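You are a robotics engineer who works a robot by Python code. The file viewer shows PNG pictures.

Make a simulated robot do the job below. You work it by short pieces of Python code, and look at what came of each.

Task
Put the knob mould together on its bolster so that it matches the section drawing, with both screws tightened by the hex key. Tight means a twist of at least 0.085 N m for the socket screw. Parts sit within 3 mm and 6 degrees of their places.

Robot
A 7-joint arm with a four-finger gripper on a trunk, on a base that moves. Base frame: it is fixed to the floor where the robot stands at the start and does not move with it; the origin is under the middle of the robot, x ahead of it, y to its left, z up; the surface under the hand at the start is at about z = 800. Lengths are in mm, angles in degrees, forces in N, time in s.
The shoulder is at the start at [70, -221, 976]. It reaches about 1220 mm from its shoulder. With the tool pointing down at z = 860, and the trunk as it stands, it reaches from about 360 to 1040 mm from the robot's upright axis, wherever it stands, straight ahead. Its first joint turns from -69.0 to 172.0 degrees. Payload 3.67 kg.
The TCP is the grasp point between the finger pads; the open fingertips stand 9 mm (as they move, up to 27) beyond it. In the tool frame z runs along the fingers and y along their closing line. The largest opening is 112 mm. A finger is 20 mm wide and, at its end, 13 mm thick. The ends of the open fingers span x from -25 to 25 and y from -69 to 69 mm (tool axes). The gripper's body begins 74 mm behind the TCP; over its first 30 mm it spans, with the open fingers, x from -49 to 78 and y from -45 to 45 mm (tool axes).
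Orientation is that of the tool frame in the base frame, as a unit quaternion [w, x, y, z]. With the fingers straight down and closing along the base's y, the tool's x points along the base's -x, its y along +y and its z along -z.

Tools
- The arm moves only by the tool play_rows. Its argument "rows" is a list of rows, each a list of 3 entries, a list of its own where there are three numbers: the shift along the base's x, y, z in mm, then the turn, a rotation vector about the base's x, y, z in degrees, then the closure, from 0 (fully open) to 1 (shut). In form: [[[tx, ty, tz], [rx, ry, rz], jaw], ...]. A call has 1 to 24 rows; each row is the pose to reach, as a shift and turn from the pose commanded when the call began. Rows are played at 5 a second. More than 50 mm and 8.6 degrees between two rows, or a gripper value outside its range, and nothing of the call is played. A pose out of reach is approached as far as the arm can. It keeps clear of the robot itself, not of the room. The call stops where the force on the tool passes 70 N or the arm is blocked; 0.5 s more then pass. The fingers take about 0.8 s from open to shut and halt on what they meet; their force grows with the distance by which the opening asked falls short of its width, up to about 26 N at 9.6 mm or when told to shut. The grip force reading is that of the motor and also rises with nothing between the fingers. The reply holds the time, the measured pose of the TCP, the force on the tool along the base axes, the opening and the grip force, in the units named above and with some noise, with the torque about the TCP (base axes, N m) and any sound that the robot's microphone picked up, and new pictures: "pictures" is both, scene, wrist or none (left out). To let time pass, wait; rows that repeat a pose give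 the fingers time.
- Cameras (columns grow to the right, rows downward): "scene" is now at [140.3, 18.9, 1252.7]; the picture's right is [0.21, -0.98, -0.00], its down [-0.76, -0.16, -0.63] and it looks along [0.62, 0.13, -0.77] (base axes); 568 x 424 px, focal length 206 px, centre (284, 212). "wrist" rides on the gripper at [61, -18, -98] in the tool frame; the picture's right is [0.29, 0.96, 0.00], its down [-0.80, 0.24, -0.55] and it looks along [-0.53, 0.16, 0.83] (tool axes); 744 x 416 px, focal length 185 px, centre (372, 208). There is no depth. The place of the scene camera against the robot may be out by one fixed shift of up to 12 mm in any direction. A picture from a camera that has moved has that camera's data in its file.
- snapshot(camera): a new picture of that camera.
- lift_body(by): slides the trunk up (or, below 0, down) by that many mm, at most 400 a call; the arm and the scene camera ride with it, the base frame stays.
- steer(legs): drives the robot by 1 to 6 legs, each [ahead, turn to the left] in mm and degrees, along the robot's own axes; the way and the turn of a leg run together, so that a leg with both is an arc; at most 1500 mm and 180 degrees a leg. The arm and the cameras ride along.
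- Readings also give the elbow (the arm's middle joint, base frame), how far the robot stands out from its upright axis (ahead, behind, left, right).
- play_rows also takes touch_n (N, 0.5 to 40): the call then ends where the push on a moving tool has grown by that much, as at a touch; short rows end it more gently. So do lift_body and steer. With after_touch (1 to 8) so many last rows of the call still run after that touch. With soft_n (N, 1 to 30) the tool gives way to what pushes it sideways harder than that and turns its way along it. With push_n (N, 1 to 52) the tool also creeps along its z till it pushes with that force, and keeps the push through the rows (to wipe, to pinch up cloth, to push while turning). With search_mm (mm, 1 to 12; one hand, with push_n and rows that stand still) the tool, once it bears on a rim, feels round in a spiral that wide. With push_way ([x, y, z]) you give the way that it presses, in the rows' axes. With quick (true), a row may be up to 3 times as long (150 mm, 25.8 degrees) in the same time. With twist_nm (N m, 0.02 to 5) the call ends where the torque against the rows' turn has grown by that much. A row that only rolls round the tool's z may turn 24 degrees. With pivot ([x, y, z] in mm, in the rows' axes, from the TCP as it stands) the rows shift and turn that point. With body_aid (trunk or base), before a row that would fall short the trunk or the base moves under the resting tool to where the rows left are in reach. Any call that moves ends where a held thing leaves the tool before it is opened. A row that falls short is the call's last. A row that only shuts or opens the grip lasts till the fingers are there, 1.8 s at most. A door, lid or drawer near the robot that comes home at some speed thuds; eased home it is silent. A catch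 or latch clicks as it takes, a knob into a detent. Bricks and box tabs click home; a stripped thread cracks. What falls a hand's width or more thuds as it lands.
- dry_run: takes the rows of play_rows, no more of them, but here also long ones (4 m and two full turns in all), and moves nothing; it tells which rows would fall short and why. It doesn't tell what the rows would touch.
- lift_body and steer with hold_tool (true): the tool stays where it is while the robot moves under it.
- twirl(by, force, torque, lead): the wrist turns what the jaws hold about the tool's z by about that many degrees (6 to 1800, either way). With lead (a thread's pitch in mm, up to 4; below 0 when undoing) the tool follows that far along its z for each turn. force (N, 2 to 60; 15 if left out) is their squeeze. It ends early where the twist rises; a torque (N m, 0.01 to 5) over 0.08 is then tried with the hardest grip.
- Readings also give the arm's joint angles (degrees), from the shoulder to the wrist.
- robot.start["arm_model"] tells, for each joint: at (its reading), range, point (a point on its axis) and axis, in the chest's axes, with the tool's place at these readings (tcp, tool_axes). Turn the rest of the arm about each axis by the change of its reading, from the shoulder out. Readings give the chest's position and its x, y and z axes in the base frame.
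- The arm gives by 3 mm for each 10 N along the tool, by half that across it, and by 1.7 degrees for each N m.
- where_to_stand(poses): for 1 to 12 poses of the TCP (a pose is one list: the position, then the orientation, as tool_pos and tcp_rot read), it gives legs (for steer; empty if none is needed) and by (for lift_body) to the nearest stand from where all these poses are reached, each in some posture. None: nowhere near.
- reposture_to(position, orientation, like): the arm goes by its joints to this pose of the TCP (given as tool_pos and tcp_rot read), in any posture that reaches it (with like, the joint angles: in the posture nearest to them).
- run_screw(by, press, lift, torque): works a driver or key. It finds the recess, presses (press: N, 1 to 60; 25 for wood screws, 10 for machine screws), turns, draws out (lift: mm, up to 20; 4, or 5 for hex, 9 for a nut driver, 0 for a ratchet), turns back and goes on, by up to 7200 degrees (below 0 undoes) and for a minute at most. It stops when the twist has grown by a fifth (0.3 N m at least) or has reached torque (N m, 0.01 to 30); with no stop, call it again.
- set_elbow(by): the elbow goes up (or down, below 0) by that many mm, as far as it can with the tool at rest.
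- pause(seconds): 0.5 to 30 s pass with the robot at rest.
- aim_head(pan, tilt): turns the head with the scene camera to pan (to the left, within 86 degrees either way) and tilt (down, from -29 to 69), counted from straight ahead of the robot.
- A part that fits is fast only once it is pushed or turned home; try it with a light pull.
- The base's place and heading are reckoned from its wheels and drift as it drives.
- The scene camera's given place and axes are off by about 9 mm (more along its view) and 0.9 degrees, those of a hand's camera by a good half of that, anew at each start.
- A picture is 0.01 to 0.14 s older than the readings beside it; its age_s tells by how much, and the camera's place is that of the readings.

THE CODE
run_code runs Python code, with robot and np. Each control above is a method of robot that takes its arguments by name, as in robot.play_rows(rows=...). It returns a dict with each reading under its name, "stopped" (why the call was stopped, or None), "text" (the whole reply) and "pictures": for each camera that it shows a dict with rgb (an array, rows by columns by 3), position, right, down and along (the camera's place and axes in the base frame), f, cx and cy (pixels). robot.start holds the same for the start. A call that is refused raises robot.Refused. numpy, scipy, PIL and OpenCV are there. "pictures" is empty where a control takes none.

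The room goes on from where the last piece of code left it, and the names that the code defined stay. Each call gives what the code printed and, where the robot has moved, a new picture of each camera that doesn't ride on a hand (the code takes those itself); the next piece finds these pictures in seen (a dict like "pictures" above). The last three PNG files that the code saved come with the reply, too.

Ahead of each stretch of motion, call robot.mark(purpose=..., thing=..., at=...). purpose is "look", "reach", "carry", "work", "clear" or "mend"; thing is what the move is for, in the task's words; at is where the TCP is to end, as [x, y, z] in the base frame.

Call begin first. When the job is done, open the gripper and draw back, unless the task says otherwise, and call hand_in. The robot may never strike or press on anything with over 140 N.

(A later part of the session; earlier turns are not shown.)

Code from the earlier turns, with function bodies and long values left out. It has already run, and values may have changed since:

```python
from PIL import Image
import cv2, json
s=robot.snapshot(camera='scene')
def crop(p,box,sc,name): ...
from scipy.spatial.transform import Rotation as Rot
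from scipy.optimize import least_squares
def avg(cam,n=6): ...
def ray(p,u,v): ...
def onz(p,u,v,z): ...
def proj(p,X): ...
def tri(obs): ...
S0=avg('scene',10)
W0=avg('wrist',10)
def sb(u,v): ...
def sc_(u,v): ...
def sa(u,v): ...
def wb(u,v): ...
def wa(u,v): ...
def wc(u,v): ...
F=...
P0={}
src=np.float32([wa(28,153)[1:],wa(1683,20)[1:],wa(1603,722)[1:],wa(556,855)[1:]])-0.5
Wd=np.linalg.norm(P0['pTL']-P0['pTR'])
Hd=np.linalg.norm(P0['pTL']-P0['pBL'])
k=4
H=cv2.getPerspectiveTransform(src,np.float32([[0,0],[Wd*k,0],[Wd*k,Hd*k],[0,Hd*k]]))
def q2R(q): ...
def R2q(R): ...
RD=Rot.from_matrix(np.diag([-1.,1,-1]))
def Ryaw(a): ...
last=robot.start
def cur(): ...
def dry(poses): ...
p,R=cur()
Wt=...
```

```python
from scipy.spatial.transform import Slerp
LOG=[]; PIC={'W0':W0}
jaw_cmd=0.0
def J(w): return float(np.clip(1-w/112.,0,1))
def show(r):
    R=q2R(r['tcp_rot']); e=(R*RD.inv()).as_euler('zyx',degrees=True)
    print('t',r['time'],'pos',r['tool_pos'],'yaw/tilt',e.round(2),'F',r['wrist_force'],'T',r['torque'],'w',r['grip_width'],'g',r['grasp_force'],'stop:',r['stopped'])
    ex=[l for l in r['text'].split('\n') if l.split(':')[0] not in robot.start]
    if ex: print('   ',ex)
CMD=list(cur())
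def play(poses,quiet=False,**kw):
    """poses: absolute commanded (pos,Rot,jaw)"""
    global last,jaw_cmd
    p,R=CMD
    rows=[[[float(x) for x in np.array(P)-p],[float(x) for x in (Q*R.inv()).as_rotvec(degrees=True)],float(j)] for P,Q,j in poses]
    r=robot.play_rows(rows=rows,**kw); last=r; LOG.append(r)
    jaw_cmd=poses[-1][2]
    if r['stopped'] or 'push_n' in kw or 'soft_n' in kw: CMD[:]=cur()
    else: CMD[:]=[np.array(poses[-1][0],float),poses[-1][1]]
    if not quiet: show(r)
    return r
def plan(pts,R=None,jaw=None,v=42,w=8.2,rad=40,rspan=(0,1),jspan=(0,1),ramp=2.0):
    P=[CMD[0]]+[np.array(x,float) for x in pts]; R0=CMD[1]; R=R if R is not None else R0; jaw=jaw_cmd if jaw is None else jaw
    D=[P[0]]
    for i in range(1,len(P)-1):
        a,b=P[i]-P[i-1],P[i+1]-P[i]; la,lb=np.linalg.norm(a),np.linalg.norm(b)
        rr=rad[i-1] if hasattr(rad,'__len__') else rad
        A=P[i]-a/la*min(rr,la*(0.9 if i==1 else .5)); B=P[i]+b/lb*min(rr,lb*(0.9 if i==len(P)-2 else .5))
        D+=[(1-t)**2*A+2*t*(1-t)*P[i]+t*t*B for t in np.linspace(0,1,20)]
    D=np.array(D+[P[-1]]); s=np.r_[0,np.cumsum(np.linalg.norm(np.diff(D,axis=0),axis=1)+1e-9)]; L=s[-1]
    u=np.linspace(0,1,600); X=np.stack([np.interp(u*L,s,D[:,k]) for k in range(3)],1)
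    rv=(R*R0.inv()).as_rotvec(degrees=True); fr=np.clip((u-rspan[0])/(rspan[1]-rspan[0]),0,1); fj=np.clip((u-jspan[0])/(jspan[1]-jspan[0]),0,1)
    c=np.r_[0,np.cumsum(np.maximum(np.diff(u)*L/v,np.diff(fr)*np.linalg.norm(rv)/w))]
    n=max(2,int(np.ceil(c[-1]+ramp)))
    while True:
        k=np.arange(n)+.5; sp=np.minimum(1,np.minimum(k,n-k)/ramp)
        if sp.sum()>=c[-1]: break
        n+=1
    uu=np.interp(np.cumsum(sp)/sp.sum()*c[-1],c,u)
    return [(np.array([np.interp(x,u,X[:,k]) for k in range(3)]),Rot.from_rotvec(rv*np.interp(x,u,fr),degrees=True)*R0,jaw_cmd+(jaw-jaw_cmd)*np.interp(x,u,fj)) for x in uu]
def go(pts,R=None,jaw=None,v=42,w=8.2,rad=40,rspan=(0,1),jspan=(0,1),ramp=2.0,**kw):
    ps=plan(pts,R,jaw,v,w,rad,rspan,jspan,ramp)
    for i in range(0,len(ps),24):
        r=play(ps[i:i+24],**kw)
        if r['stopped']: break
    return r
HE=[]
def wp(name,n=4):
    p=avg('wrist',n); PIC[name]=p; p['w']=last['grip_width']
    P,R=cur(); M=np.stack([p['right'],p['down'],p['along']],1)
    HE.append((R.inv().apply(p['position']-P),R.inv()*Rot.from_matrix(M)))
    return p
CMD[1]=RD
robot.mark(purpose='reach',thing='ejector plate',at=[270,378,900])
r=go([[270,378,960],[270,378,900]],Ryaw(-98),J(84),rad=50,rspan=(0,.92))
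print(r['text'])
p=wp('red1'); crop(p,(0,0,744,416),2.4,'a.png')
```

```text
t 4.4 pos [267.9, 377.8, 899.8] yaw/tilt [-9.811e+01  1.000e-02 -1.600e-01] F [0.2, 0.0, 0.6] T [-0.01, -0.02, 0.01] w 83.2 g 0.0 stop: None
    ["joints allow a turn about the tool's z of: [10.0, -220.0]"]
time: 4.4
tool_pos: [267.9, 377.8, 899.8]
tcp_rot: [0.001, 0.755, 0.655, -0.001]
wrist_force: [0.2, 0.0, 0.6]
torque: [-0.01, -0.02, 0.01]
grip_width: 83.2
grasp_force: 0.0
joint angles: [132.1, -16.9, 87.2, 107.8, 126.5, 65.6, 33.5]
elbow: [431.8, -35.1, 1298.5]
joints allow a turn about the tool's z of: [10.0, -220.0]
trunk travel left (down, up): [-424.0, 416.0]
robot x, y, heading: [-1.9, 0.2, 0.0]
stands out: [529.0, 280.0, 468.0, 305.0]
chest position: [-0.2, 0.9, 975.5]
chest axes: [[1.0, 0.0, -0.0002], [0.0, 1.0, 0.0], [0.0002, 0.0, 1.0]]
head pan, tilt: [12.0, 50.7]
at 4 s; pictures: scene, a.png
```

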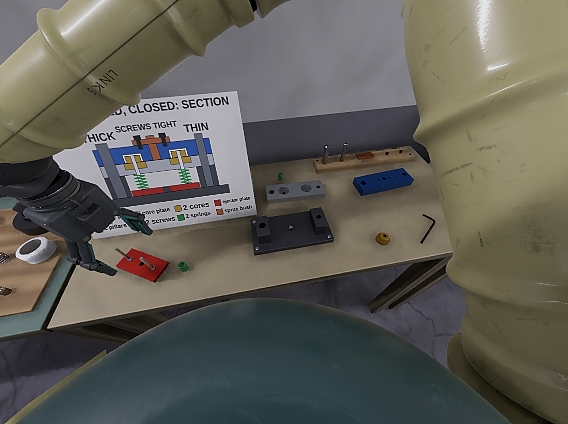

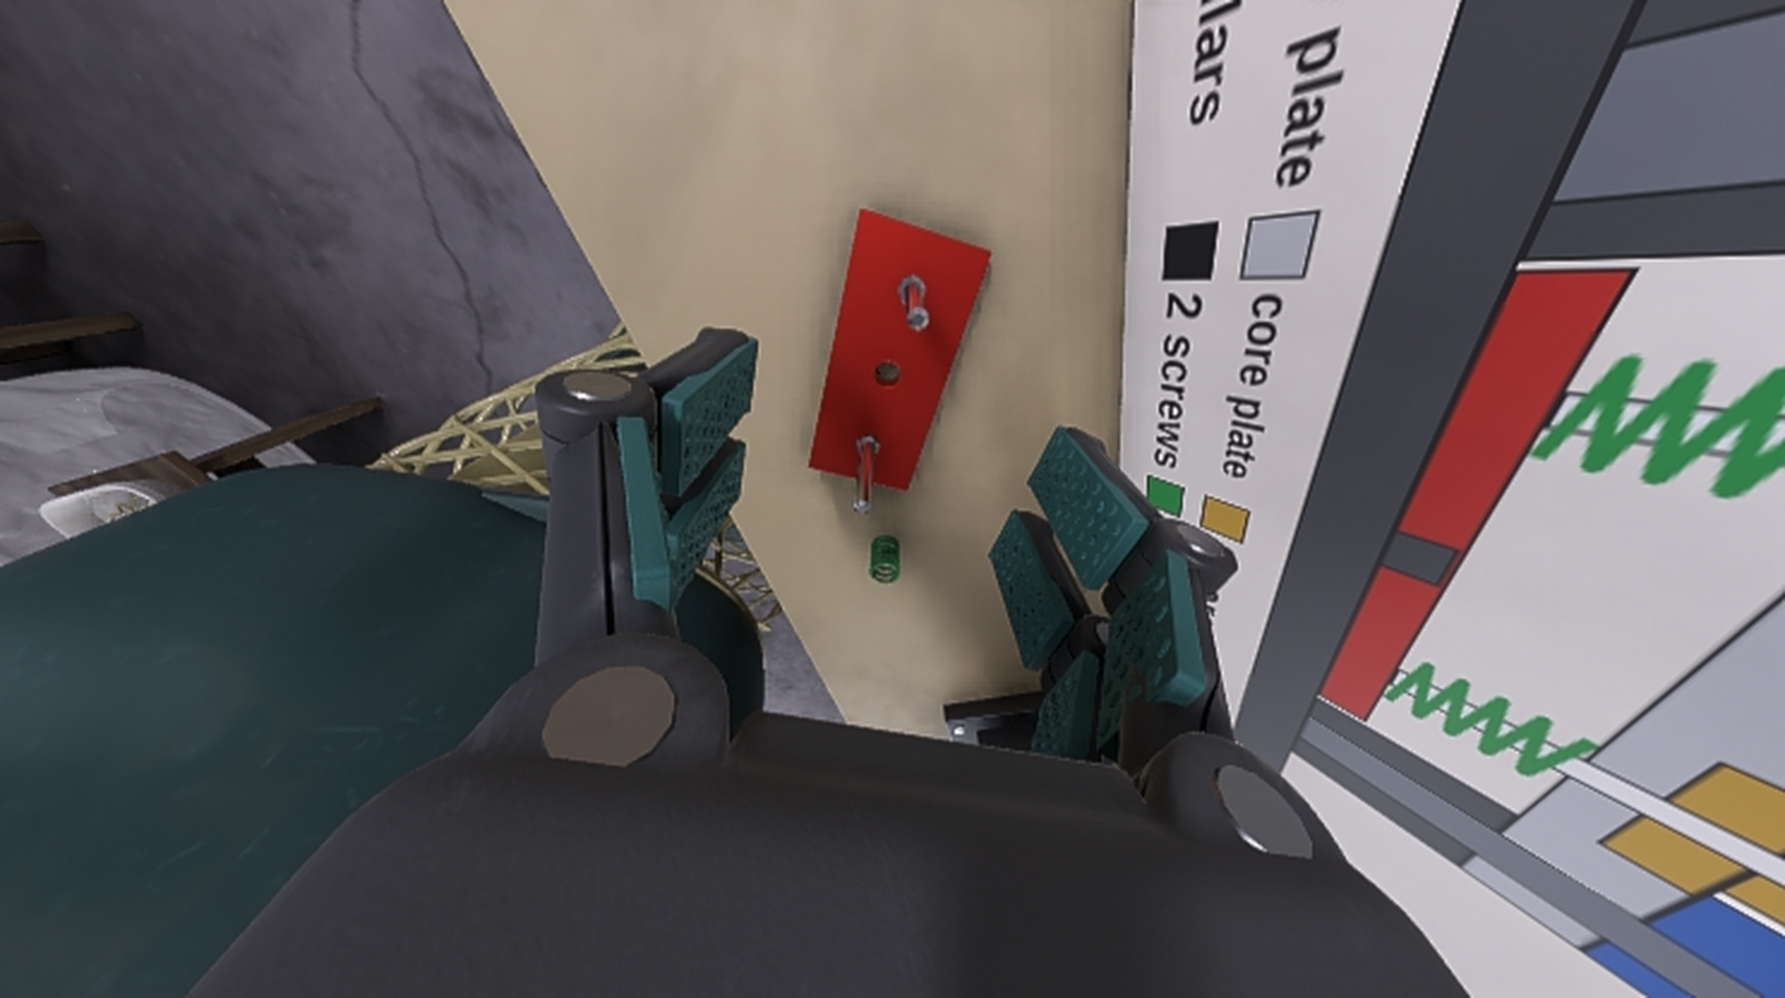

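```python
from scipy.ndimage import map_coordinates, gaussian_filter
np.set_printoptions(suppress=True,linewidth=150)
print(HE[0][0],HE[0][1].as_matrix().T)
HEp=np.array([61.,-18.,-98.5]); HER=Rot.from_matrix(np.array([[.2872,.9579,0],[-.7975,.2391,-.5539],[-.5306,.1591,.8326]]).T)
def toolpose(p):
    M=Rot.from_matrix(np.stack([p['right'],p['down'],p['along']],1)); R=M*HER.inv()
    return p['position']-R.apply(HEp),R
PAR={'dt':np.array([-.5,0,4.]),'dr':np.zeros(3),'df':np.zeros(1)}
def cam(p,par=None,frame='base'):
    par=par or PAR
    if isinstance(p,str): p=PIC[p]
    M=HER*Rot.from_rotvec(par['dr'],degrees=True); c=HEp+par['dt']
    if frame=='base':
        if 'TP' not in p: p['TP']=toolpose(p)
        t,R=p['TP']; M=R*M; c=t+R.apply(c)
    M=M.as_matrix()
    return {'position':c,'right':M[:,0],'down':M[:,1],'along':M[:,2],'f':p['f']+par['df'][0],'cx':p['cx'],'cy':p['cy'],'rgb':p['rgb']}
def seg(a,b,n=12,m=0.08):
    a,b=np.array(a,float),np.array(b,float); t=np.linspace(m,1-m,n)[:,None]; return a+(b-a)*t,np.tile((b-a)/np.linalg.norm(b-a),(n,1))
def circ(c,r,n=20,a0=0,a1=360):
    a=np.radians(np.linspace(a0,a1,n,endpoint=(a1-a0)<360)); z=0*a
    return np.array(c,float)+r*np.stack([np.cos(a),np.sin(a),z],1),np.stack([-np.sin(a),np.cos(a),z],1)
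def xf(pose,cs):
    R=Rot.from_euler('z',pose[3],degrees=True)
    if len(pose)>4: R=Rot.from_rotvec([pose[4],pose[5],0],degrees=True)*R
    return [(R.apply(P)+np.array(pose[:3]),R.apply(T)) for P,T in cs]
def cat(cs): return np.vstack([c[0] for c in cs]),np.vstack([c[1] for c in cs])
def findedges(c,P,T,rng,thr=3):
    uv=proj(c,P); t=proj(c,P+T*.05)-uv; t/=np.linalg.norm(t,axis=1)[:,None]; n=np.stack([-t[:,1],t[:,0]],1)
    s=np.arange(-rng-.5,rng+.51,.1); im=c['rgb'].astype(float); prof=0
    for o in(-.6,0,.6):
        Q=uv[:,None]+n[:,None]*s[None,:,None]+t[:,None]*o-.5
        prof=prof+np.stack([map_coordinates(im[...,k],[Q[...,1],Q[...,0]],order=1,mode='nearest') for k in range(3)],-1)/3
    g=np.linalg.norm(gaussian_filter(prof,(0,5,0),order=(0,1,0),mode='nearest'),axis=2)*10
    g=g[:,5:-5]; s=s[5:-5]; i=g.argmax(1)
    ok=(i>0)&(i<len(s)-1)&(g.max(1)>thr)&(uv[:,0]>2)&(uv[:,1]>2)&(uv[:,0]<im.shape[1]-2)&(uv[:,1]<im.shape[0]-2)
    return uv+n*s[i][:,None],n,ok
def fit(models,free,rngs=(4,2.5,1.5),pts=(),verbose=True,pri={}):
    """models: (pic,frame,fn(par)->curves); free: name->sigma ; pts: (pic,frame,fn->Nx3,uv,weight)"""
    names=list(free); x0=np.concatenate([np.atleast_1d(pri.get(k,PAR[k])).astype(float) for k in names]); sg=np.concatenate([np.broadcast_to(free[k],np.shape(PAR[k])) for k in names]).astype(float)
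    x=np.concatenate([np.atleast_1d(PAR[k]).astype(float) for k in names])
    def un(x):
        par=dict(PAR);i=0
        for k in names: n=len(PAR[k]); par[k]=x[i:i+n].copy(); i+=n
        return par
    for rng in rngs:
        par=un(x); E=[findedges(cam(p,par,fr),*cat(fn(par)),rng) for p,fr,fn in models]
        def res(x,split=False):
            par=un(x); out=[]
            for (p,fr,fn),(q,n,ok) in zip(models,E): out.append((((proj(cam(p,par,fr),cat(fn(par))[0])-q)*n).sum(1))[ok])
            for p,fr,fn,uv,wt in pts: out.append(wt*(proj(cam(p,par,fr),fn(par))-np.array(uv)).ravel())
            if split: return out
            e=np.concatenate(out); e=np.sign(e)*np.sqrt(2*.16*(np.sqrt(1+e*e/.16)-1))
            return np.r_[e,.3*(x-x0)/sg]
        sol=least_squares(res,x,x_scale=np.minimum(sg,1)); x=sol.x
    PAR.update(un(x))
    if verbose:
        sd=un(.3*np.sqrt(np.diag(np.linalg.pinv(sol.jac.T@sol.jac))))
        for k in names: print(k,PAR[k].round(2),'+-',sd[k].round(2))
        print('rms',[(m[0],len(e),round(float(np.sqrt(np.mean(e**2))),2)) for m,e in zip(list(models)+list(pts),res(x,True))])
def overlay(pic,models,box=None,sc=None,name='a.png',pad=25):
    uv=np.vstack([proj(cam(p,PAR,fr),cat(fn(PAR))[0]) for p,fr,fn in models if p==pic])
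    if box is None: box=(int(max(0,uv[:,0].min()-pad)),int(max(0,uv[:,1].min()-pad)),int(min(744,uv[:,0].max()+pad)),int(min(416,uv[:,1].max()+pad)))
    sc=sc or min(12,1100/(box[2]-box[0]),900/(box[3]-box[1]))
    im=Image.fromarray(PIC[pic]['rgb']).crop(box); im=np.array(im.resize((int(im.width*sc),int(im.height*sc)),Image.BICUBIC))
    im=(255*(im/255.)**.75).astype(np.uint8)
    for u,v in uv: cv2.circle(im,(int((u-box[0])*sc),int((v-box[1])*sc)),1,(0,255,255),-1)
    Image.fromarray(im).save(name)
def rect(hx,hy,z=0,sides='0123',n=14):
    C=[(-hx,-hy,z),(hx,-hy,z),(hx,hy,z),(-hx,hy,z)]  # 0:right end,1:far,2:left end,3:near
    return [seg(C[int(i)],C[(int(i)+1)%4],n) for i in sides]
def corners(pose,hx,hy): return xf(pose,[(np.array([(-hx,-hy,0),(hx,-hy,0),(hx,hy,0),(-hx,hy,0.)]),np.zeros((4,3)))])[0][0]
def loc(pose,P): return xf(pose,[(np.array(P,float),np.array(P,float))])[0][0]
PAR.update(red=np.array([272,377,812,-8.]),redS=np.array([25,53.5,5.5]),bol=np.array([430,65,850,22.8]),bolS=np.array([30,8.5,6.5,55.]),tip112=np.array([9.]),tip83=np.array([18.]))
mred=lambda par: xf(par['red'],rect(*par['redS'][:2])+[circ((0,0,0),par['redS'][2])])
fing=lambda w,k:(lambda par:np.array([[x,s*w/2,par[k][0]] for s in(-1,1) for x in(25,5,-5,-25)]))
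F112=('W0','tool',fing(112,'tip112'),[(200+757/9,120+168/9),(200+752/9,120+470/9),(200+747/9,120+598/9),(200+744/9,120+828/9),(420+425/9,180+95/9),(420+282/9,180+315/9),(420+223/9,180+412/9),(420+105/9,180+585/9)],.7)
pts=[F112,('red1','base',lambda par:corners(par['red'],*par['redS'][:2]),np.array([(808,466),(907,490),(991,252),(862,208)])/2.4,1),
('W0','base',lambda par:np.vstack([corners(par['red'],*par['redS'][:2])[1:3],par['red'][:3]]),np.array([(858,36),(957,107),(928,39)])/2,1),
('W0','base',lambda par:loc(par['bol'],[(0,70,0),(0,-70,0)]),np.array([(1479,293),(1085,348)])/5,1)]
fit([],{'dt':3,'dr':.4,'red':50,'redS':[10,.5,.01],'bol':50},rngs=(1,),pts=pts,pri={'dt':np.zeros(3)})
overlay('red1',[('red1','base',mred)],box=(290,70,470,260))
```

```text
[ 62.6206708  -17.93692701 -97.38073854] [[ 0.28817524  0.95757744  0.00069348]
 [-0.79687282  0.24021393 -0.55433833]
 [-0.53098846  0.15919397  0.83229114]]
dt [-0.12  0.29  3.47] +- [0.21 0.52 0.23]
dr [ 0.27 -0.08  0.36] +- [0.1  0.19 0.09]
red [265.93 383.15 806.92  -7.79] +- [0.22 0.38 1.15 0.21]
redS [24.55 53.9   5.5 ] +- [0.21 0.31 0.01]
bol [427.01  60.81 847.91  22.44] +- [0.9  1.22 2.47 0.28]
rms [('W0', 16, 0.17), ('red1', 8, 0.19), ('W0', 6, 0.66), ('W0', 4, 0.0)]
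at 4 s; pictures: a.png
```

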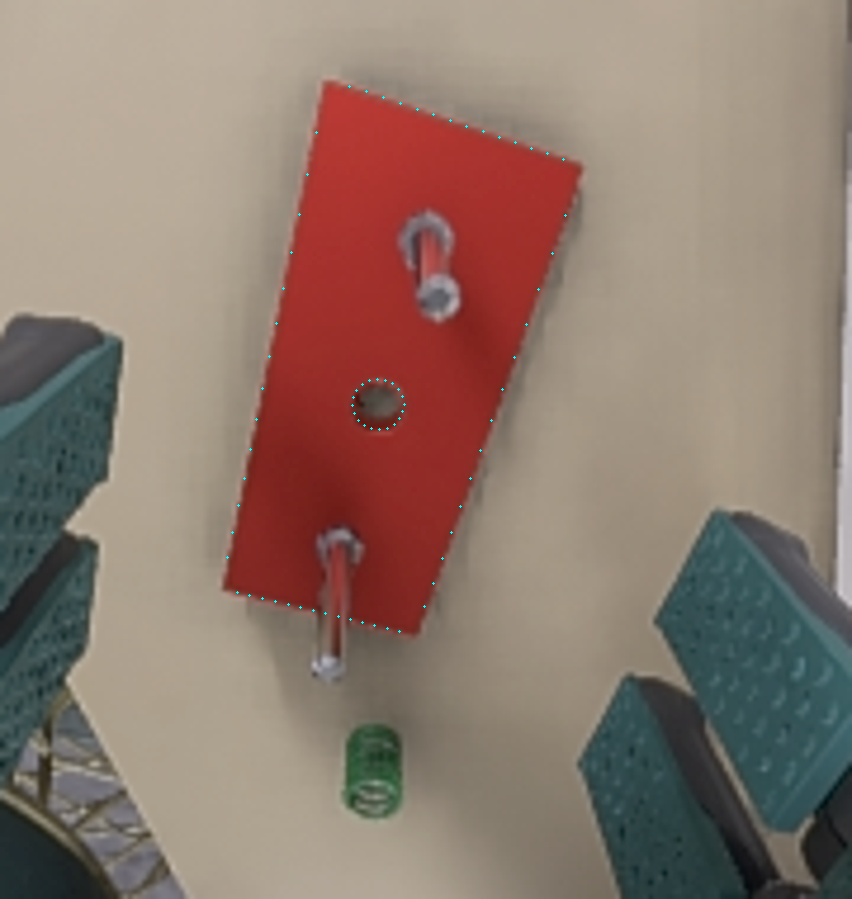

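```python
def mfing(k):
    # par[k]=[half opening, tip z]
    return lambda par:[seg((a,s*par[k][0],par[k][1]),(b,s*par[k][0],par[k][1]),6,.15) for s in(-1,1) for a,b in((25,5),(-5,-25))]
PAR['f83']=np.array([41.6,18.])
fit([('red1','tool',mfing('f83'))],{'f83':5})
print(toolpose(PIC['red1'])[0],toolpose(W0)[0])
robot.mark(purpose='reach',thing='ejector plate',at=[266,383,825])
r=go([[267,383,846]],Ryaw(-97.8),J(62),v=25)
p=wp('red2'); print(toolpose(p)[0],HE[-1][0]); crop(p,(200,0,560,300),4,'a.png')
```

```text
f83 [41.89 21.07] +- [0.11 0.3 ]
rms [('red1', 24, 0.12)]
[268.19482785 379.34178106 898.70909057] [ 462.24489862  275.91899386 1152.14964493]
t 5.8 pos [266.7, 382.1, 846.9] yaw/tilt [-97.7    0.02  -0.32] F [0.3, -0.1, 0.3] T [-0.01, -0.01, 0.07] w 63.3 g 0.0 stop: None
    ["joints allow a turn about the tool's z of: [0.0, -220.0]"]
[268.13201233 382.76129679 846.85821688] [ 61.6420184  -16.8525101  -98.55589516]
at 6 s; pictures: scene, a.png
```

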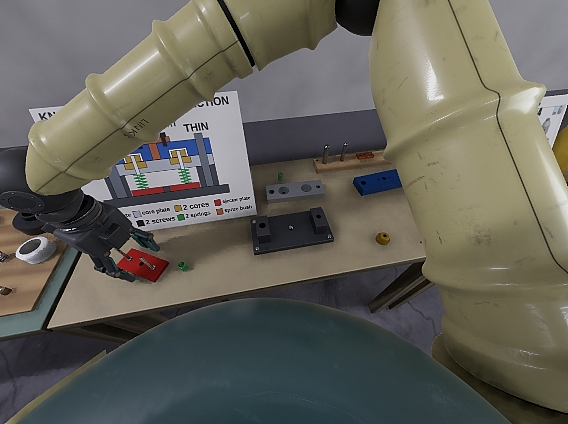

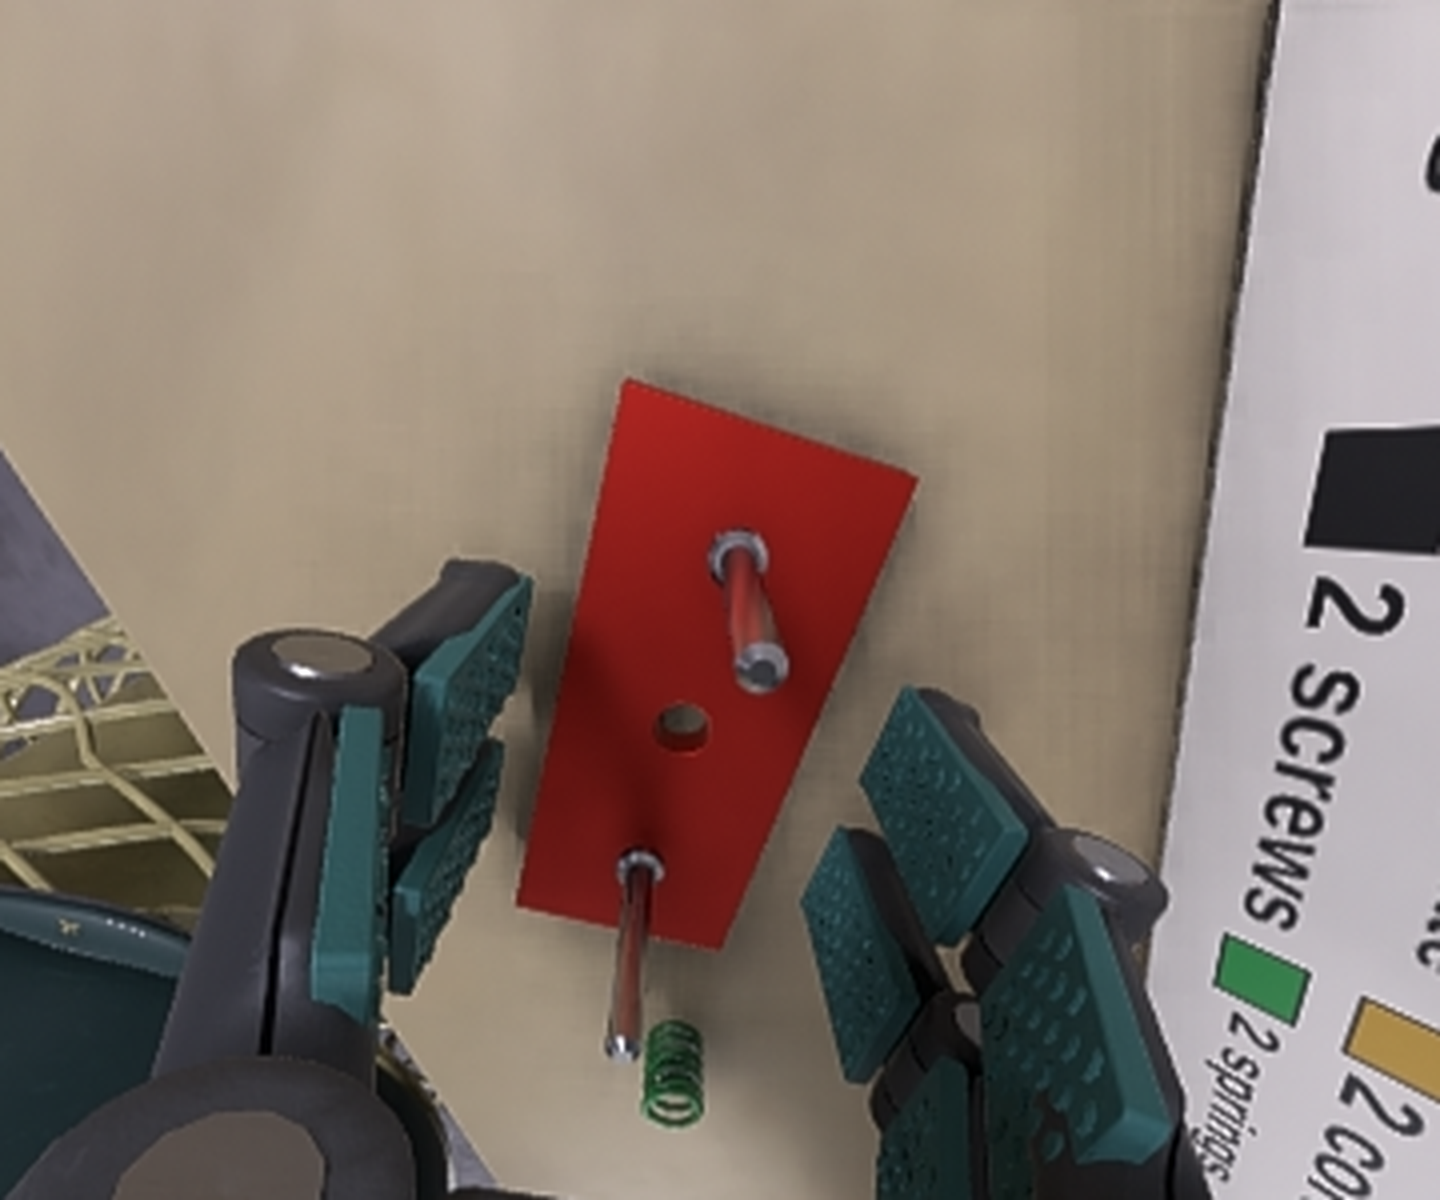

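```python
for i in range(3):
    q=robot.snapshot(camera='wrist')['pictures']['wrist']; print(q['position'],q['along'],toolpose(q)[0].round(2))
PAR['f63']=np.array([31.5,25.]);PAR['f112']=np.array([56,9.])
fit([('red2','base',mred)],{'red':10},rngs=(5,3))
fit([('red2','tool',mfing('f63'))],{'f63':5})
fit([('red1','base',mred)],{'red':10},rngs=(5,3))
Mred=[('red1','base',mred),('red2','base',mred),('W0','base',lambda par: xf(par['red'],rect(*par['redS'][:2],sides='012')+[circ((0,0,0),par['redS'][2],8)]))]
Mf=[('W0','tool',mfing('f112')),('red1','tool',mfing('f83')),('red2','tool',mfing('f63'))]
Z3=np.zeros(3)
fit(Mred+Mf,{'dt':3,'dr':.4,'df':.5,'red':50,'redS':[10,10,1],'f83':2,'f63':2,'f112':.3},pts=[F112],pri={'dt':Z3,'dr':Z3,'df':[0],'f112':[56,9]})
overlay('red2',Mred+Mf); overlay('W0',Mred,name='b.png')
```

```text
[258.3 446.  945.1] [ 0.088  -0.5503 -0.8304] [268.13 382.76 846.86]
[258.3 446.  945.1] [ 0.088  -0.5503 -0.8304] [268.13 382.76 846.86]
[258.3 446.  945.1] [ 0.088  -0.5503 -0.8304] [268.13 382.76 846.86]
red [267.45 383.17 809.69  -7.42] +- [0.04 0.05 0.12 0.09]
rms [('red2', 76, 0.4)]
f63 [32.   25.21] +- [0.09 0.32]
rms [('red2', 24, 0.16)]
red [266.07 383.24 808.51  -7.45] +- [0.05 0.06 0.2  0.11]
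rms [('red1', 76, 0.28)]
dt [-0.16 -1.73  3.65] +- [0.19 0.19 0.32]
dr [0.09 0.69 0.58] +- [0.06 0.07 0.05]
df [-0.05] +- [0.38]
red [267.02 384.94 813.3   -7.21] +- [0.07 0.18 0.36 0.1 ]
redS [24.1  52.47  5.12] +- [0.07 0.13 0.05]
f83 [41.95 20.92] +- [0.17 0.44]
f63 [32.09 25.18] +- [0.13 0.45]
f112 [56.13  9.16] +- [0.15 0.25]
rms [('red1', 76, 0.41), ('red2', 76, 0.34), ('W0', 43, 0.75), ('W0', 24, 0.35), ('red1', 24, 0.2), ('red2', 24, 0.17), ('W0', 16, 0.3)]
at 6 s; pictures: a.png, b.png
```

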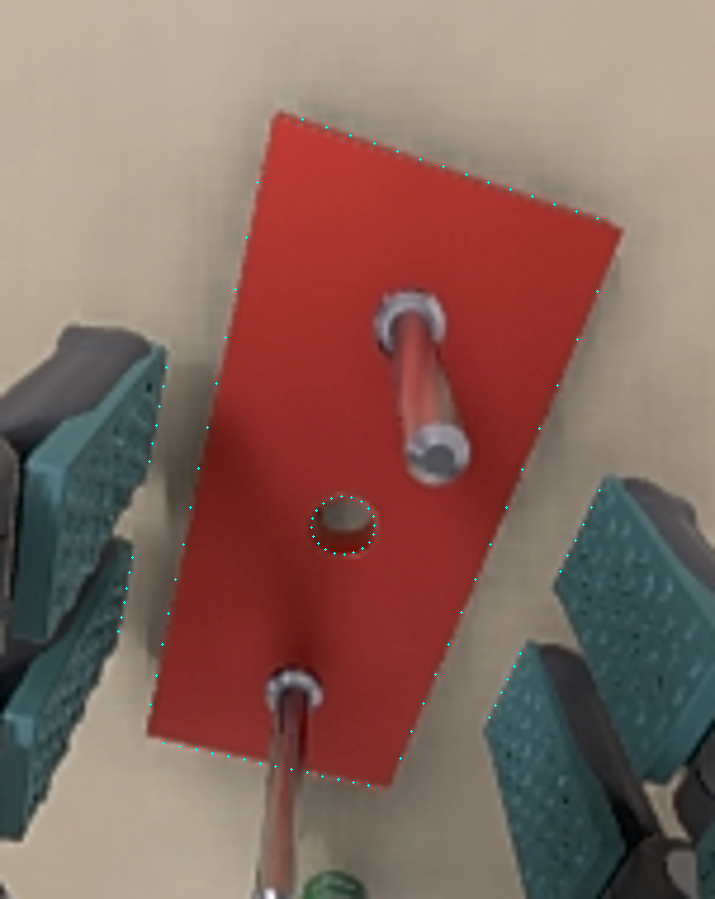

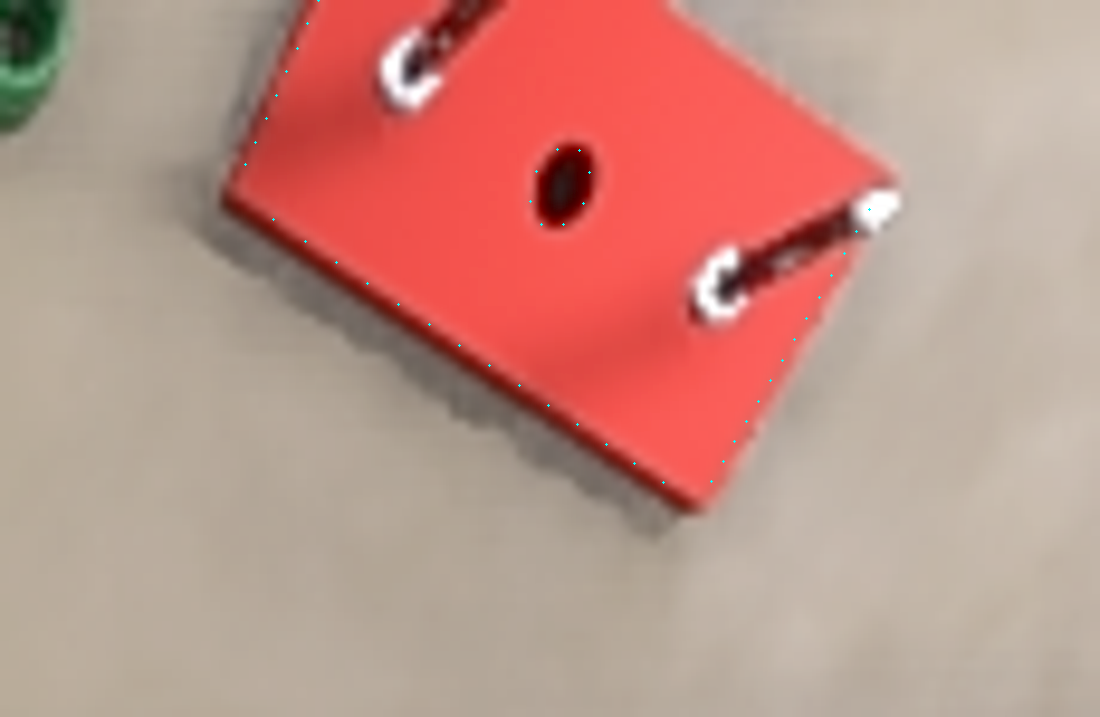

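```python
def trace(pic,a,b,n=40,rng=4):
    c={'position':np.array([0,0,-1.]),'right':np.array([1.,0,0]),'down':np.array([0,1.,0]),'along':np.array([0,0,1.]),'f':1,'cx':0,'cy':0,'rgb':PIC[pic]['rgb']}
    q,nn,ok=findedges(c,*seg((*a,0),(*b,0),n,.02),rng); return q[ok]
for pic,a,b in [('red1',(1462/2.4,0),(1240/2.4,715/2.4)),('red1',(443/2.4,0),(612/2.4,305/2.4)),('W0',(530,79),(634,219)),('W0',(319,105.5),(529,79)),('W0',(319.4,105.6),(303.4,246))]:
    q=trace(pic,a,b); d=np.subtract(b,a)/np.linalg.norm(np.subtract(b,a)); s=(q-a)@d; e=(q-a)@[-d[1],d[0]]
    co=np.polyfit(s,e,2); print(pic,len(q),'sag',co[0]*(np.ptp(s)/2)**2,'rms',np.std(e-np.polyval(co,s)))
    print((e-np.polyval(np.polyfit(s,e,1),s)).round(1))
```

```text
red1 40 sag 0.14878449935814406 rms 0.06381870393896343
[ 0.1 -0.   0.2  0.1 -0.1  0.   0.1 -0.  -0.1  0.1  0.1 -0.1 -0.1 -0.1  0.  -0.  -0.1 -0.  -0.  -0.1 -0.1  0.  -0.1 -0.  -0.  -0.  -0.1  0.   0.
 -0.1 -0.   0.1 -0.  -0.   0.   0.  -0.1  0.   0.2  0.2]
red1 40 sag 0.005833371538599744 rms 0.07551367642675094
[-0.1  0.1 -0.  -0.  -0.  -0.1  0.   0.   0.   0.1  0.1 -0.   0.1 -0.  -0.   0.  -0.1  0.   0.1  0.   0.1 -0.1 -0.1 -0.  -0.1 -0.1  0.  -0.1  0.
  0.2 -0.   0.1 -0.1 -0.   0.1 -0.1 -0.1  0.1  0.  -0. ]
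W0 40 sag 0.004894668072594599 rms 0.08415076688443081
[ 0.1 -0.2 -0.   0.2  0.  -0.  -0.   0.1  0.1  0.1 -0.1 -0.1 -0.1 -0.2 -0.1 -0.   0.   0.  -0.1  0.  -0.1  0.2  0.1  0.1  0.1 -0.   0.  -0.  -0.
  0.  -0.  -0.   0.   0.   0.1  0.  -0.1 -0.1  0.   0. ]
W0 37 sag -0.4851453275947986 rms 0.7027746139610916
[-0.3  0.1 -0.2 -0.2 -0.  -0.2 -0.3  0.  -0.3 -0.1 -0.1 -0.2  0.1 -0.1 -0.2 -0.  -0.1  4.2 -0.3 -0.2  0.  -0.2  0.1 -0.  -0.3  0.1 -0.1  0.  -0.2
 -0.3  0.  -0.2 -0.1 -0.  -0.1 -0.  -0.3]
W0 40 sag -0.08998143223913538 rms 0.15184244429698165
[-0.1 -0.4  0.1 -0.2  0.1 -0.1 -0.2  0.2 -0.1  0.2  0.   0.   0.1 -0.2  0.2  0.  -0.2  0.2 -0.1 -0.1  0.  -0.2  0.2 -0.1  0.   0.   0.   0.2 -0.1
 -0.1  0.1 -0.2  0.2 -0.1 -0.1  0.1 -0.1  0.3 -0.1 -0.2]
at 6 s; pictures: none, as the robot has not moved
```

```python
def cam(p,par=None,frame='base'):
    par=par or PAR; name=p if isinstance(p,str) else ''
    if name: p=PIC[p]
    M=HER*Rot.from_rotvec(par['dr'],degrees=True); c=HEp+par['dt']
    if frame=='base':
        if 'TP' not in p: p['TP']=toolpose(p)
        t,R=p['TP']
        if 'e_'+name in par: e=par['e_'+name]; t=t+e[:3]; R=Rot.from_rotvec(e[3:],degrees=True)*R
        M=R*M; c=t+R.apply(c)
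    M=M.as_matrix()
    return {'position':c,'right':M[:,0],'down':M[:,1],'along':M[:,2],'f':p['f']+par['df'][0],'cx':p['cx']+par['dc'][0],'cy':p['cy']+par['dc'][1],'rgb':p['rgb']}
PAR['dc']=np.zeros(2)
def tp(name):
    t,R=toolpose(PIC[name]); return np.r_[t,(R*RD.inv()).as_euler('zyx',degrees=True)].round(2)
for k in PIC: print(k,tp(k)); PAR['e_'+k]=np.zeros(6)
for h in HE: print(h[0].round(2),(HER.inv()*h[1]).as_rotvec(degrees=True).round(3))
ES=[.6,.6,.6,.2,.2,.2]
class ZP(dict):
    def get(s,k,d=None): return np.zeros(len(PAR[k])) if k.startswith('e_') or k in('dt','dr','df','dc') else dict.get(s,k,d)
PRI=ZP({'f112':[56,9]})
fit(Mred+Mf,{'dt':3,'dr':.4,'df':3,'dc':1,'red':50,'redS':[10,10,1],'f83':2,'f63':2,'f112':.3,**{'e_'+k:ES for k in PIC}},pts=[F112],pri=PRI)
```

```text
W0 [ 462.24  275.92 1152.15   -0.01   -0.02    0.07]
red1 [268.19 379.34 898.71 -98.05   0.05  -0.2 ]
red2 [268.13 382.76 846.86 -97.58  -0.02  -0.23]
[ 62.62 -17.94 -97.38] [-0.029 -0.001 -0.071]
[ 61.64 -16.85 -98.56] [ 0.084  0.116 -0.076]
dt [0.36 0.83 4.19] +- [0.48 0.42 0.6 ]
dr [ 0.06 -0.2   0.36] +- [0.17 0.2  0.08]
df [-0.8] +- [0.92]
dc [ 0.49 -0.37] +- [0.63 0.79]
red [266.87 381.99 807.49  -7.52] +- [0.47 0.48 0.83 0.16]
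redS [25.   54.66  5.3 ] +- [0.11 0.24 0.05]
f83 [41.76 20.67] +- [0.19 0.52]
f63 [31.92 24.84] +- [0.17 0.6 ]
f112 [55.96  9.14] +- [0.15 0.25]
e_W0 [-0.13 -0.03 -0.11 -0.06  0.06  0.05] +- [0.59 0.58 0.59 0.15 0.17 0.15]
e_red1 [ 0.79  0.2   0.83 -0.21 -0.08  0.  ] +- [0.45 0.45 0.44 0.17 0.18 0.14]
e_red2 [-0.66 -0.17 -0.72 -0.07  0.01 -0.02] +- [0.46 0.44 0.47 0.16 0.18 0.14]
rms [('red1', 76, 0.2), ('red2', 76, 0.28), ('W0', 41, 0.32), ('W0', 24, 0.33), ('red1', 24, 0.12), ('red2', 24, 0.16), ('W0', 16, 0.15)]
at 6 s; pictures: none, as the robot has not moved
```

```python
for i in range(4):
    r=robot.pause(seconds=.5); last=r; show(r)
    q=robot.snapshot(camera='wrist')['pictures']['wrist']; t,R=toolpose(q); print('   cam',t.round(2),(R*RD.inv()).as_euler('zyx',degrees=True).round(2),r['joint angles'],r['chest position'])
print(CMD[0])
```

```text
t 6.3 pos [266.9, 382.3, 847.2] yaw/tilt [-97.7    0.02  -0.32] F [-0.5, 0.6, -0.6] T [0.03, -0.02, -0.03] w 63.8 g 0.1 stop: None
    ['mean force: [-0.28, -0.1, -0.15]']
   cam [268.41 382.82 847.12] [-97.58  -0.    -0.2 ] [125.8, -19.1, 85.5, 108.7, 119.2, 65.4, 37.6] [-0.2, 0.9, 974.9]
t 6.8 pos [267.0, 382.3, 847.2] yaw/tilt [-97.7    0.02  -0.32] F [-0.6, -0.5, -0.2] T [-0.01, 0.01, -0.01] w 63.8 g 0.1 stop: None
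    ['mean force: [-0.3, 0.13, 0.03]']
   cam [268.41 382.82 847.12] [-97.58  -0.01  -0.2 ] [125.8, -19.1, 85.5, 108.7, 119.2, 65.4, 37.6] [-0.3, 0.9, 974.9]
t 7.3 pos [267.0, 382.3, 847.2] yaw/tilt [-97.7    0.02  -0.32] F [0.5, -0.2, -0.2] T [0.0, -0.04, 0.01] w 63.8 g 0.0 stop: None
    ['mean force: [0.06, 0.17, 0.17]']
   cam [268.41 382.82 847.12] [-97.58  -0.01  -0.2 ] [125.8, -19.1, 85.5, 108.7, 119.2, 65.4, 37.6] [-0.3, 0.9, 974.9]
t 7.8 pos [267.0, 382.3, 847.2] yaw/tilt [-97.7    0.02  -0.32] F [-0.5, 0.2, -0.6] T [-0.02, -0.03, -0.01] w 63.8 g 0.0 stop: None
    ['mean force: [0.11, 0.03, 0.02]']
   cam [268.4  382.82 847.12] [-97.58  -0.    -0.2 ] [125.8, -19.1, 85.5, 108.7, 119.2, 65.4, 37.6] [-0.3, 0.9, 974.9]
[267. 383. 846.]
at 8 s; pictures: scene
```

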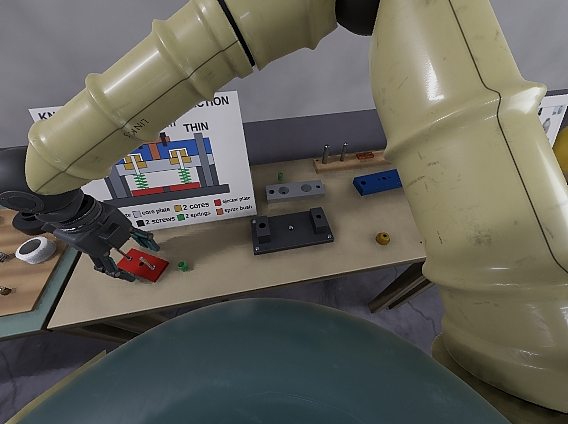

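```python
def wp(name,n=4):
    p=avg('wrist',n); PIC[name]=p; p['w']=last['grip_width']; p['RD']=cur(); p['CM']=toolpose(p); p['CMD']=(CMD[0].copy(),CMD[1]); setTP(p); PAR['e_'+name]=np.zeros(6)
    return p
ALP=.5
def setTP(p):
    (a,A),(b,B)=p['RD'],p['CM']; p['TP']=(a+ALP*(b-a),Rot.from_rotvec(ALP*(B*A.inv()).as_rotvec())*A)
for k,r in zip(('W0','red1','red2'),(robot.start,LOG[0],LOG[1])):
    PIC[k]['RD']=(np.array(r['tool_pos']),q2R(r['tcp_rot'])); PIC[k]['CM']=toolpose(PIC[k])
mred0=lambda par: xf(par['red'],rect(*par['redS'][:2],sides='123')+[seg((-24,-par['redS'][1],0),(-6,-par['redS'][1],0),6),seg((10,-par['redS'][1],0),(24,-par['redS'][1],0),6),circ((0,0,0),par['redS'][2],10,0,180)])
Mred[0]=('red1','base',mred0);Mred[1]=('red2','base',mred0)
PAR['df'][:]=0;PAR['dc'][:]=0
for ALP in(1,.5,0):
    for k in PIC: setTP(PIC[k]); PAR['e_'+k][:]=0
    print('ALP',ALP)
    fit(Mred+Mf,{'dt':3,'dr':.4,'red':50,'redS':[10,10,1],'f83':2,'f63':2,'f112':.3},pts=[F112],pri=PRI)
```

```text
ALP 1
dt [-0.2  -1.62  3.63] +- [0.18 0.19 0.19]
dr [0.11 0.64 0.61] +- [0.04 0.07 0.05]
red [267.09 384.97 813.17  -7.25] +- [0.07 0.19 0.38 0.1 ]
redS [24.1  52.41  4.93] +- [0.07 0.13 0.07]
f83 [41.93 20.91] +- [0.16 0.43]
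f63 [32.06 25.15] +- [0.13 0.45]
f112 [56.11  9.15] +- [0.15 0.25]
rms [('red1', 64, 0.37), ('red2', 64, 0.31), ('W0', 43, 0.76), ('W0', 24, 0.38), ('red1', 24, 0.18), ('red2', 24, 0.16), ('W0', 16, 0.29)]
ALP 0.5
dt [-0.42 -0.49  3.29] +- [0.17 0.18 0.18]
dr [0.36 0.26 0.49] +- [0.04 0.07 0.05]
red [266.58 383.62 811.01  -7.41] +- [0.06 0.17 0.36 0.1 ]
redS [24.49 53.24  4.98] +- [0.06 0.13 0.07]
f83 [41.88 20.86] +- [0.17 0.45]
f63 [32.   25.02] +- [0.13 0.47]
f112 [56.08  9.18] +- [0.15 0.25]
rms [('red1', 64, 0.3), ('red2', 64, 0.27), ('W0', 42, 0.57), ('W0', 24, 0.32), ('red1', 24, 0.15), ('red2', 24, 0.16), ('W0', 16, 0.22)]
ALP 0
dt [-0.67  0.62  3.03] +- [0.17 0.18 0.18]
dr [ 0.6  -0.12  0.44] +- [0.04 0.06 0.05]
red [266.08 382.27 808.82  -7.62] +- [0.06 0.17 0.36 0.1 ]
redS [24.86 54.04  5.04] +- [0.06 0.13 0.07]
f83 [41.79 20.75] +- [0.17 0.46]
f63 [31.88 24.66] +- [0.14 0.48]
f112 [56.02  9.19] +- [0.15 0.25]
rms [('red1', 64, 0.27), ('red2', 64, 0.24), ('W0', 42, 0.43), ('W0', 24, 0.28), ('red1', 24, 0.11), ('red2', 24, 0.16), ('W0', 16, 0.19)]
at 8 s; pictures: none, as the robot has not moved
```

```python
ALP=.15
for k in PIC: setTP(PIC[k])
def tip(w): return -23.9+np.sqrt(51**2-(w/2-17)**2)
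def err(): return np.array(last['tool_pos'])-CMD[0]
robot.mark(purpose='reach',thing='ejector plate',at=[266.2,382.4,828.5])
t=np.array([266.2,382.4,828.6])-err()
ps=plan([t],Ryaw(-97.7),J(57),v=10,ramp=1.5)
r=play(ps+[(t,Ryaw(-97.7),J(38))])
p=wp('red3'); crop(p,(200,0,560,300),3,'a.png')
fit([('red3','base',mred0)],{'red':10},rngs=(5,3,1.5))
```

```text
t 9.4 pos [265.6, 382.6, 827.2] yaw/tilt [-97.7    0.18  -0.31] F [0.6, -0.1, -0.8] T [-0.01, -0.03, -0.02] w 50.1 g 26.0 stop: None
    ["joints allow a turn about the tool's z of: [0.0, -220.0]"]
red [265.57 382.2  808.09  -7.6 ] +- [0.04 0.04 0.1  0.08]
rms [('red3', 64, 0.31)]
at 9 s; pictures: scene, a.png
```

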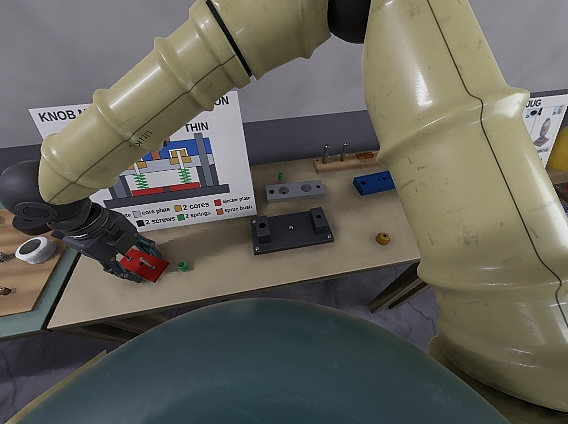

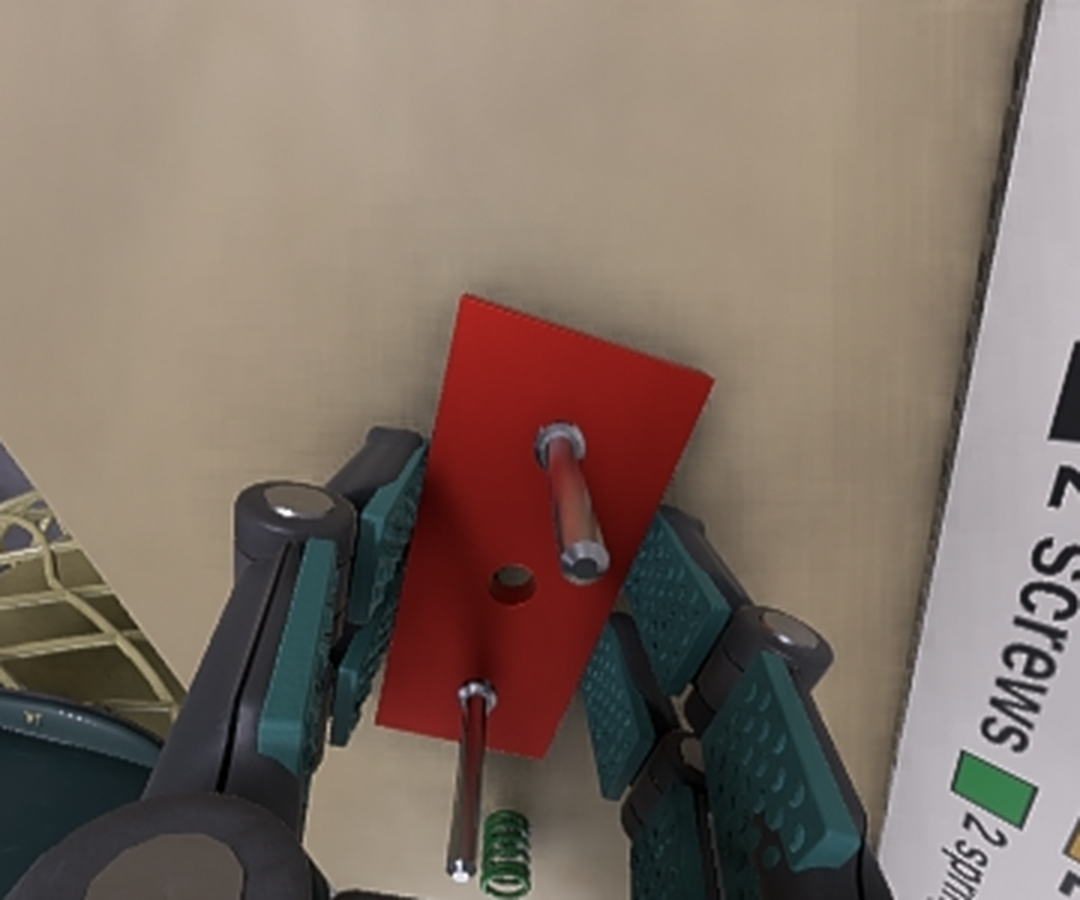

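```python
robot.mark(purpose='carry',thing='ejector plate',at=[427,61,842])
r=go([[266,382,915],[427,61,915],[427,61,893]],Ryaw(-67.5),rad=[45,20],rspan=(.1,.9))
p=wp('bol1'); crop(p,(0,0,744,416),2.4,'a.png')
```

```text
t 12.4 pos [426.2, 60.5, 893.4] yaw/tilt [-67.41  -0.1   -0.06] F [0.2, 0.5, -2.0] T [-0.01, -0.04, -0.03] w 50.1 g 26.2 stop: None
    ["joints allow a turn about the tool's z of: [230.0, -170.0]"]
at 12 s; pictures: scene, a.png
```

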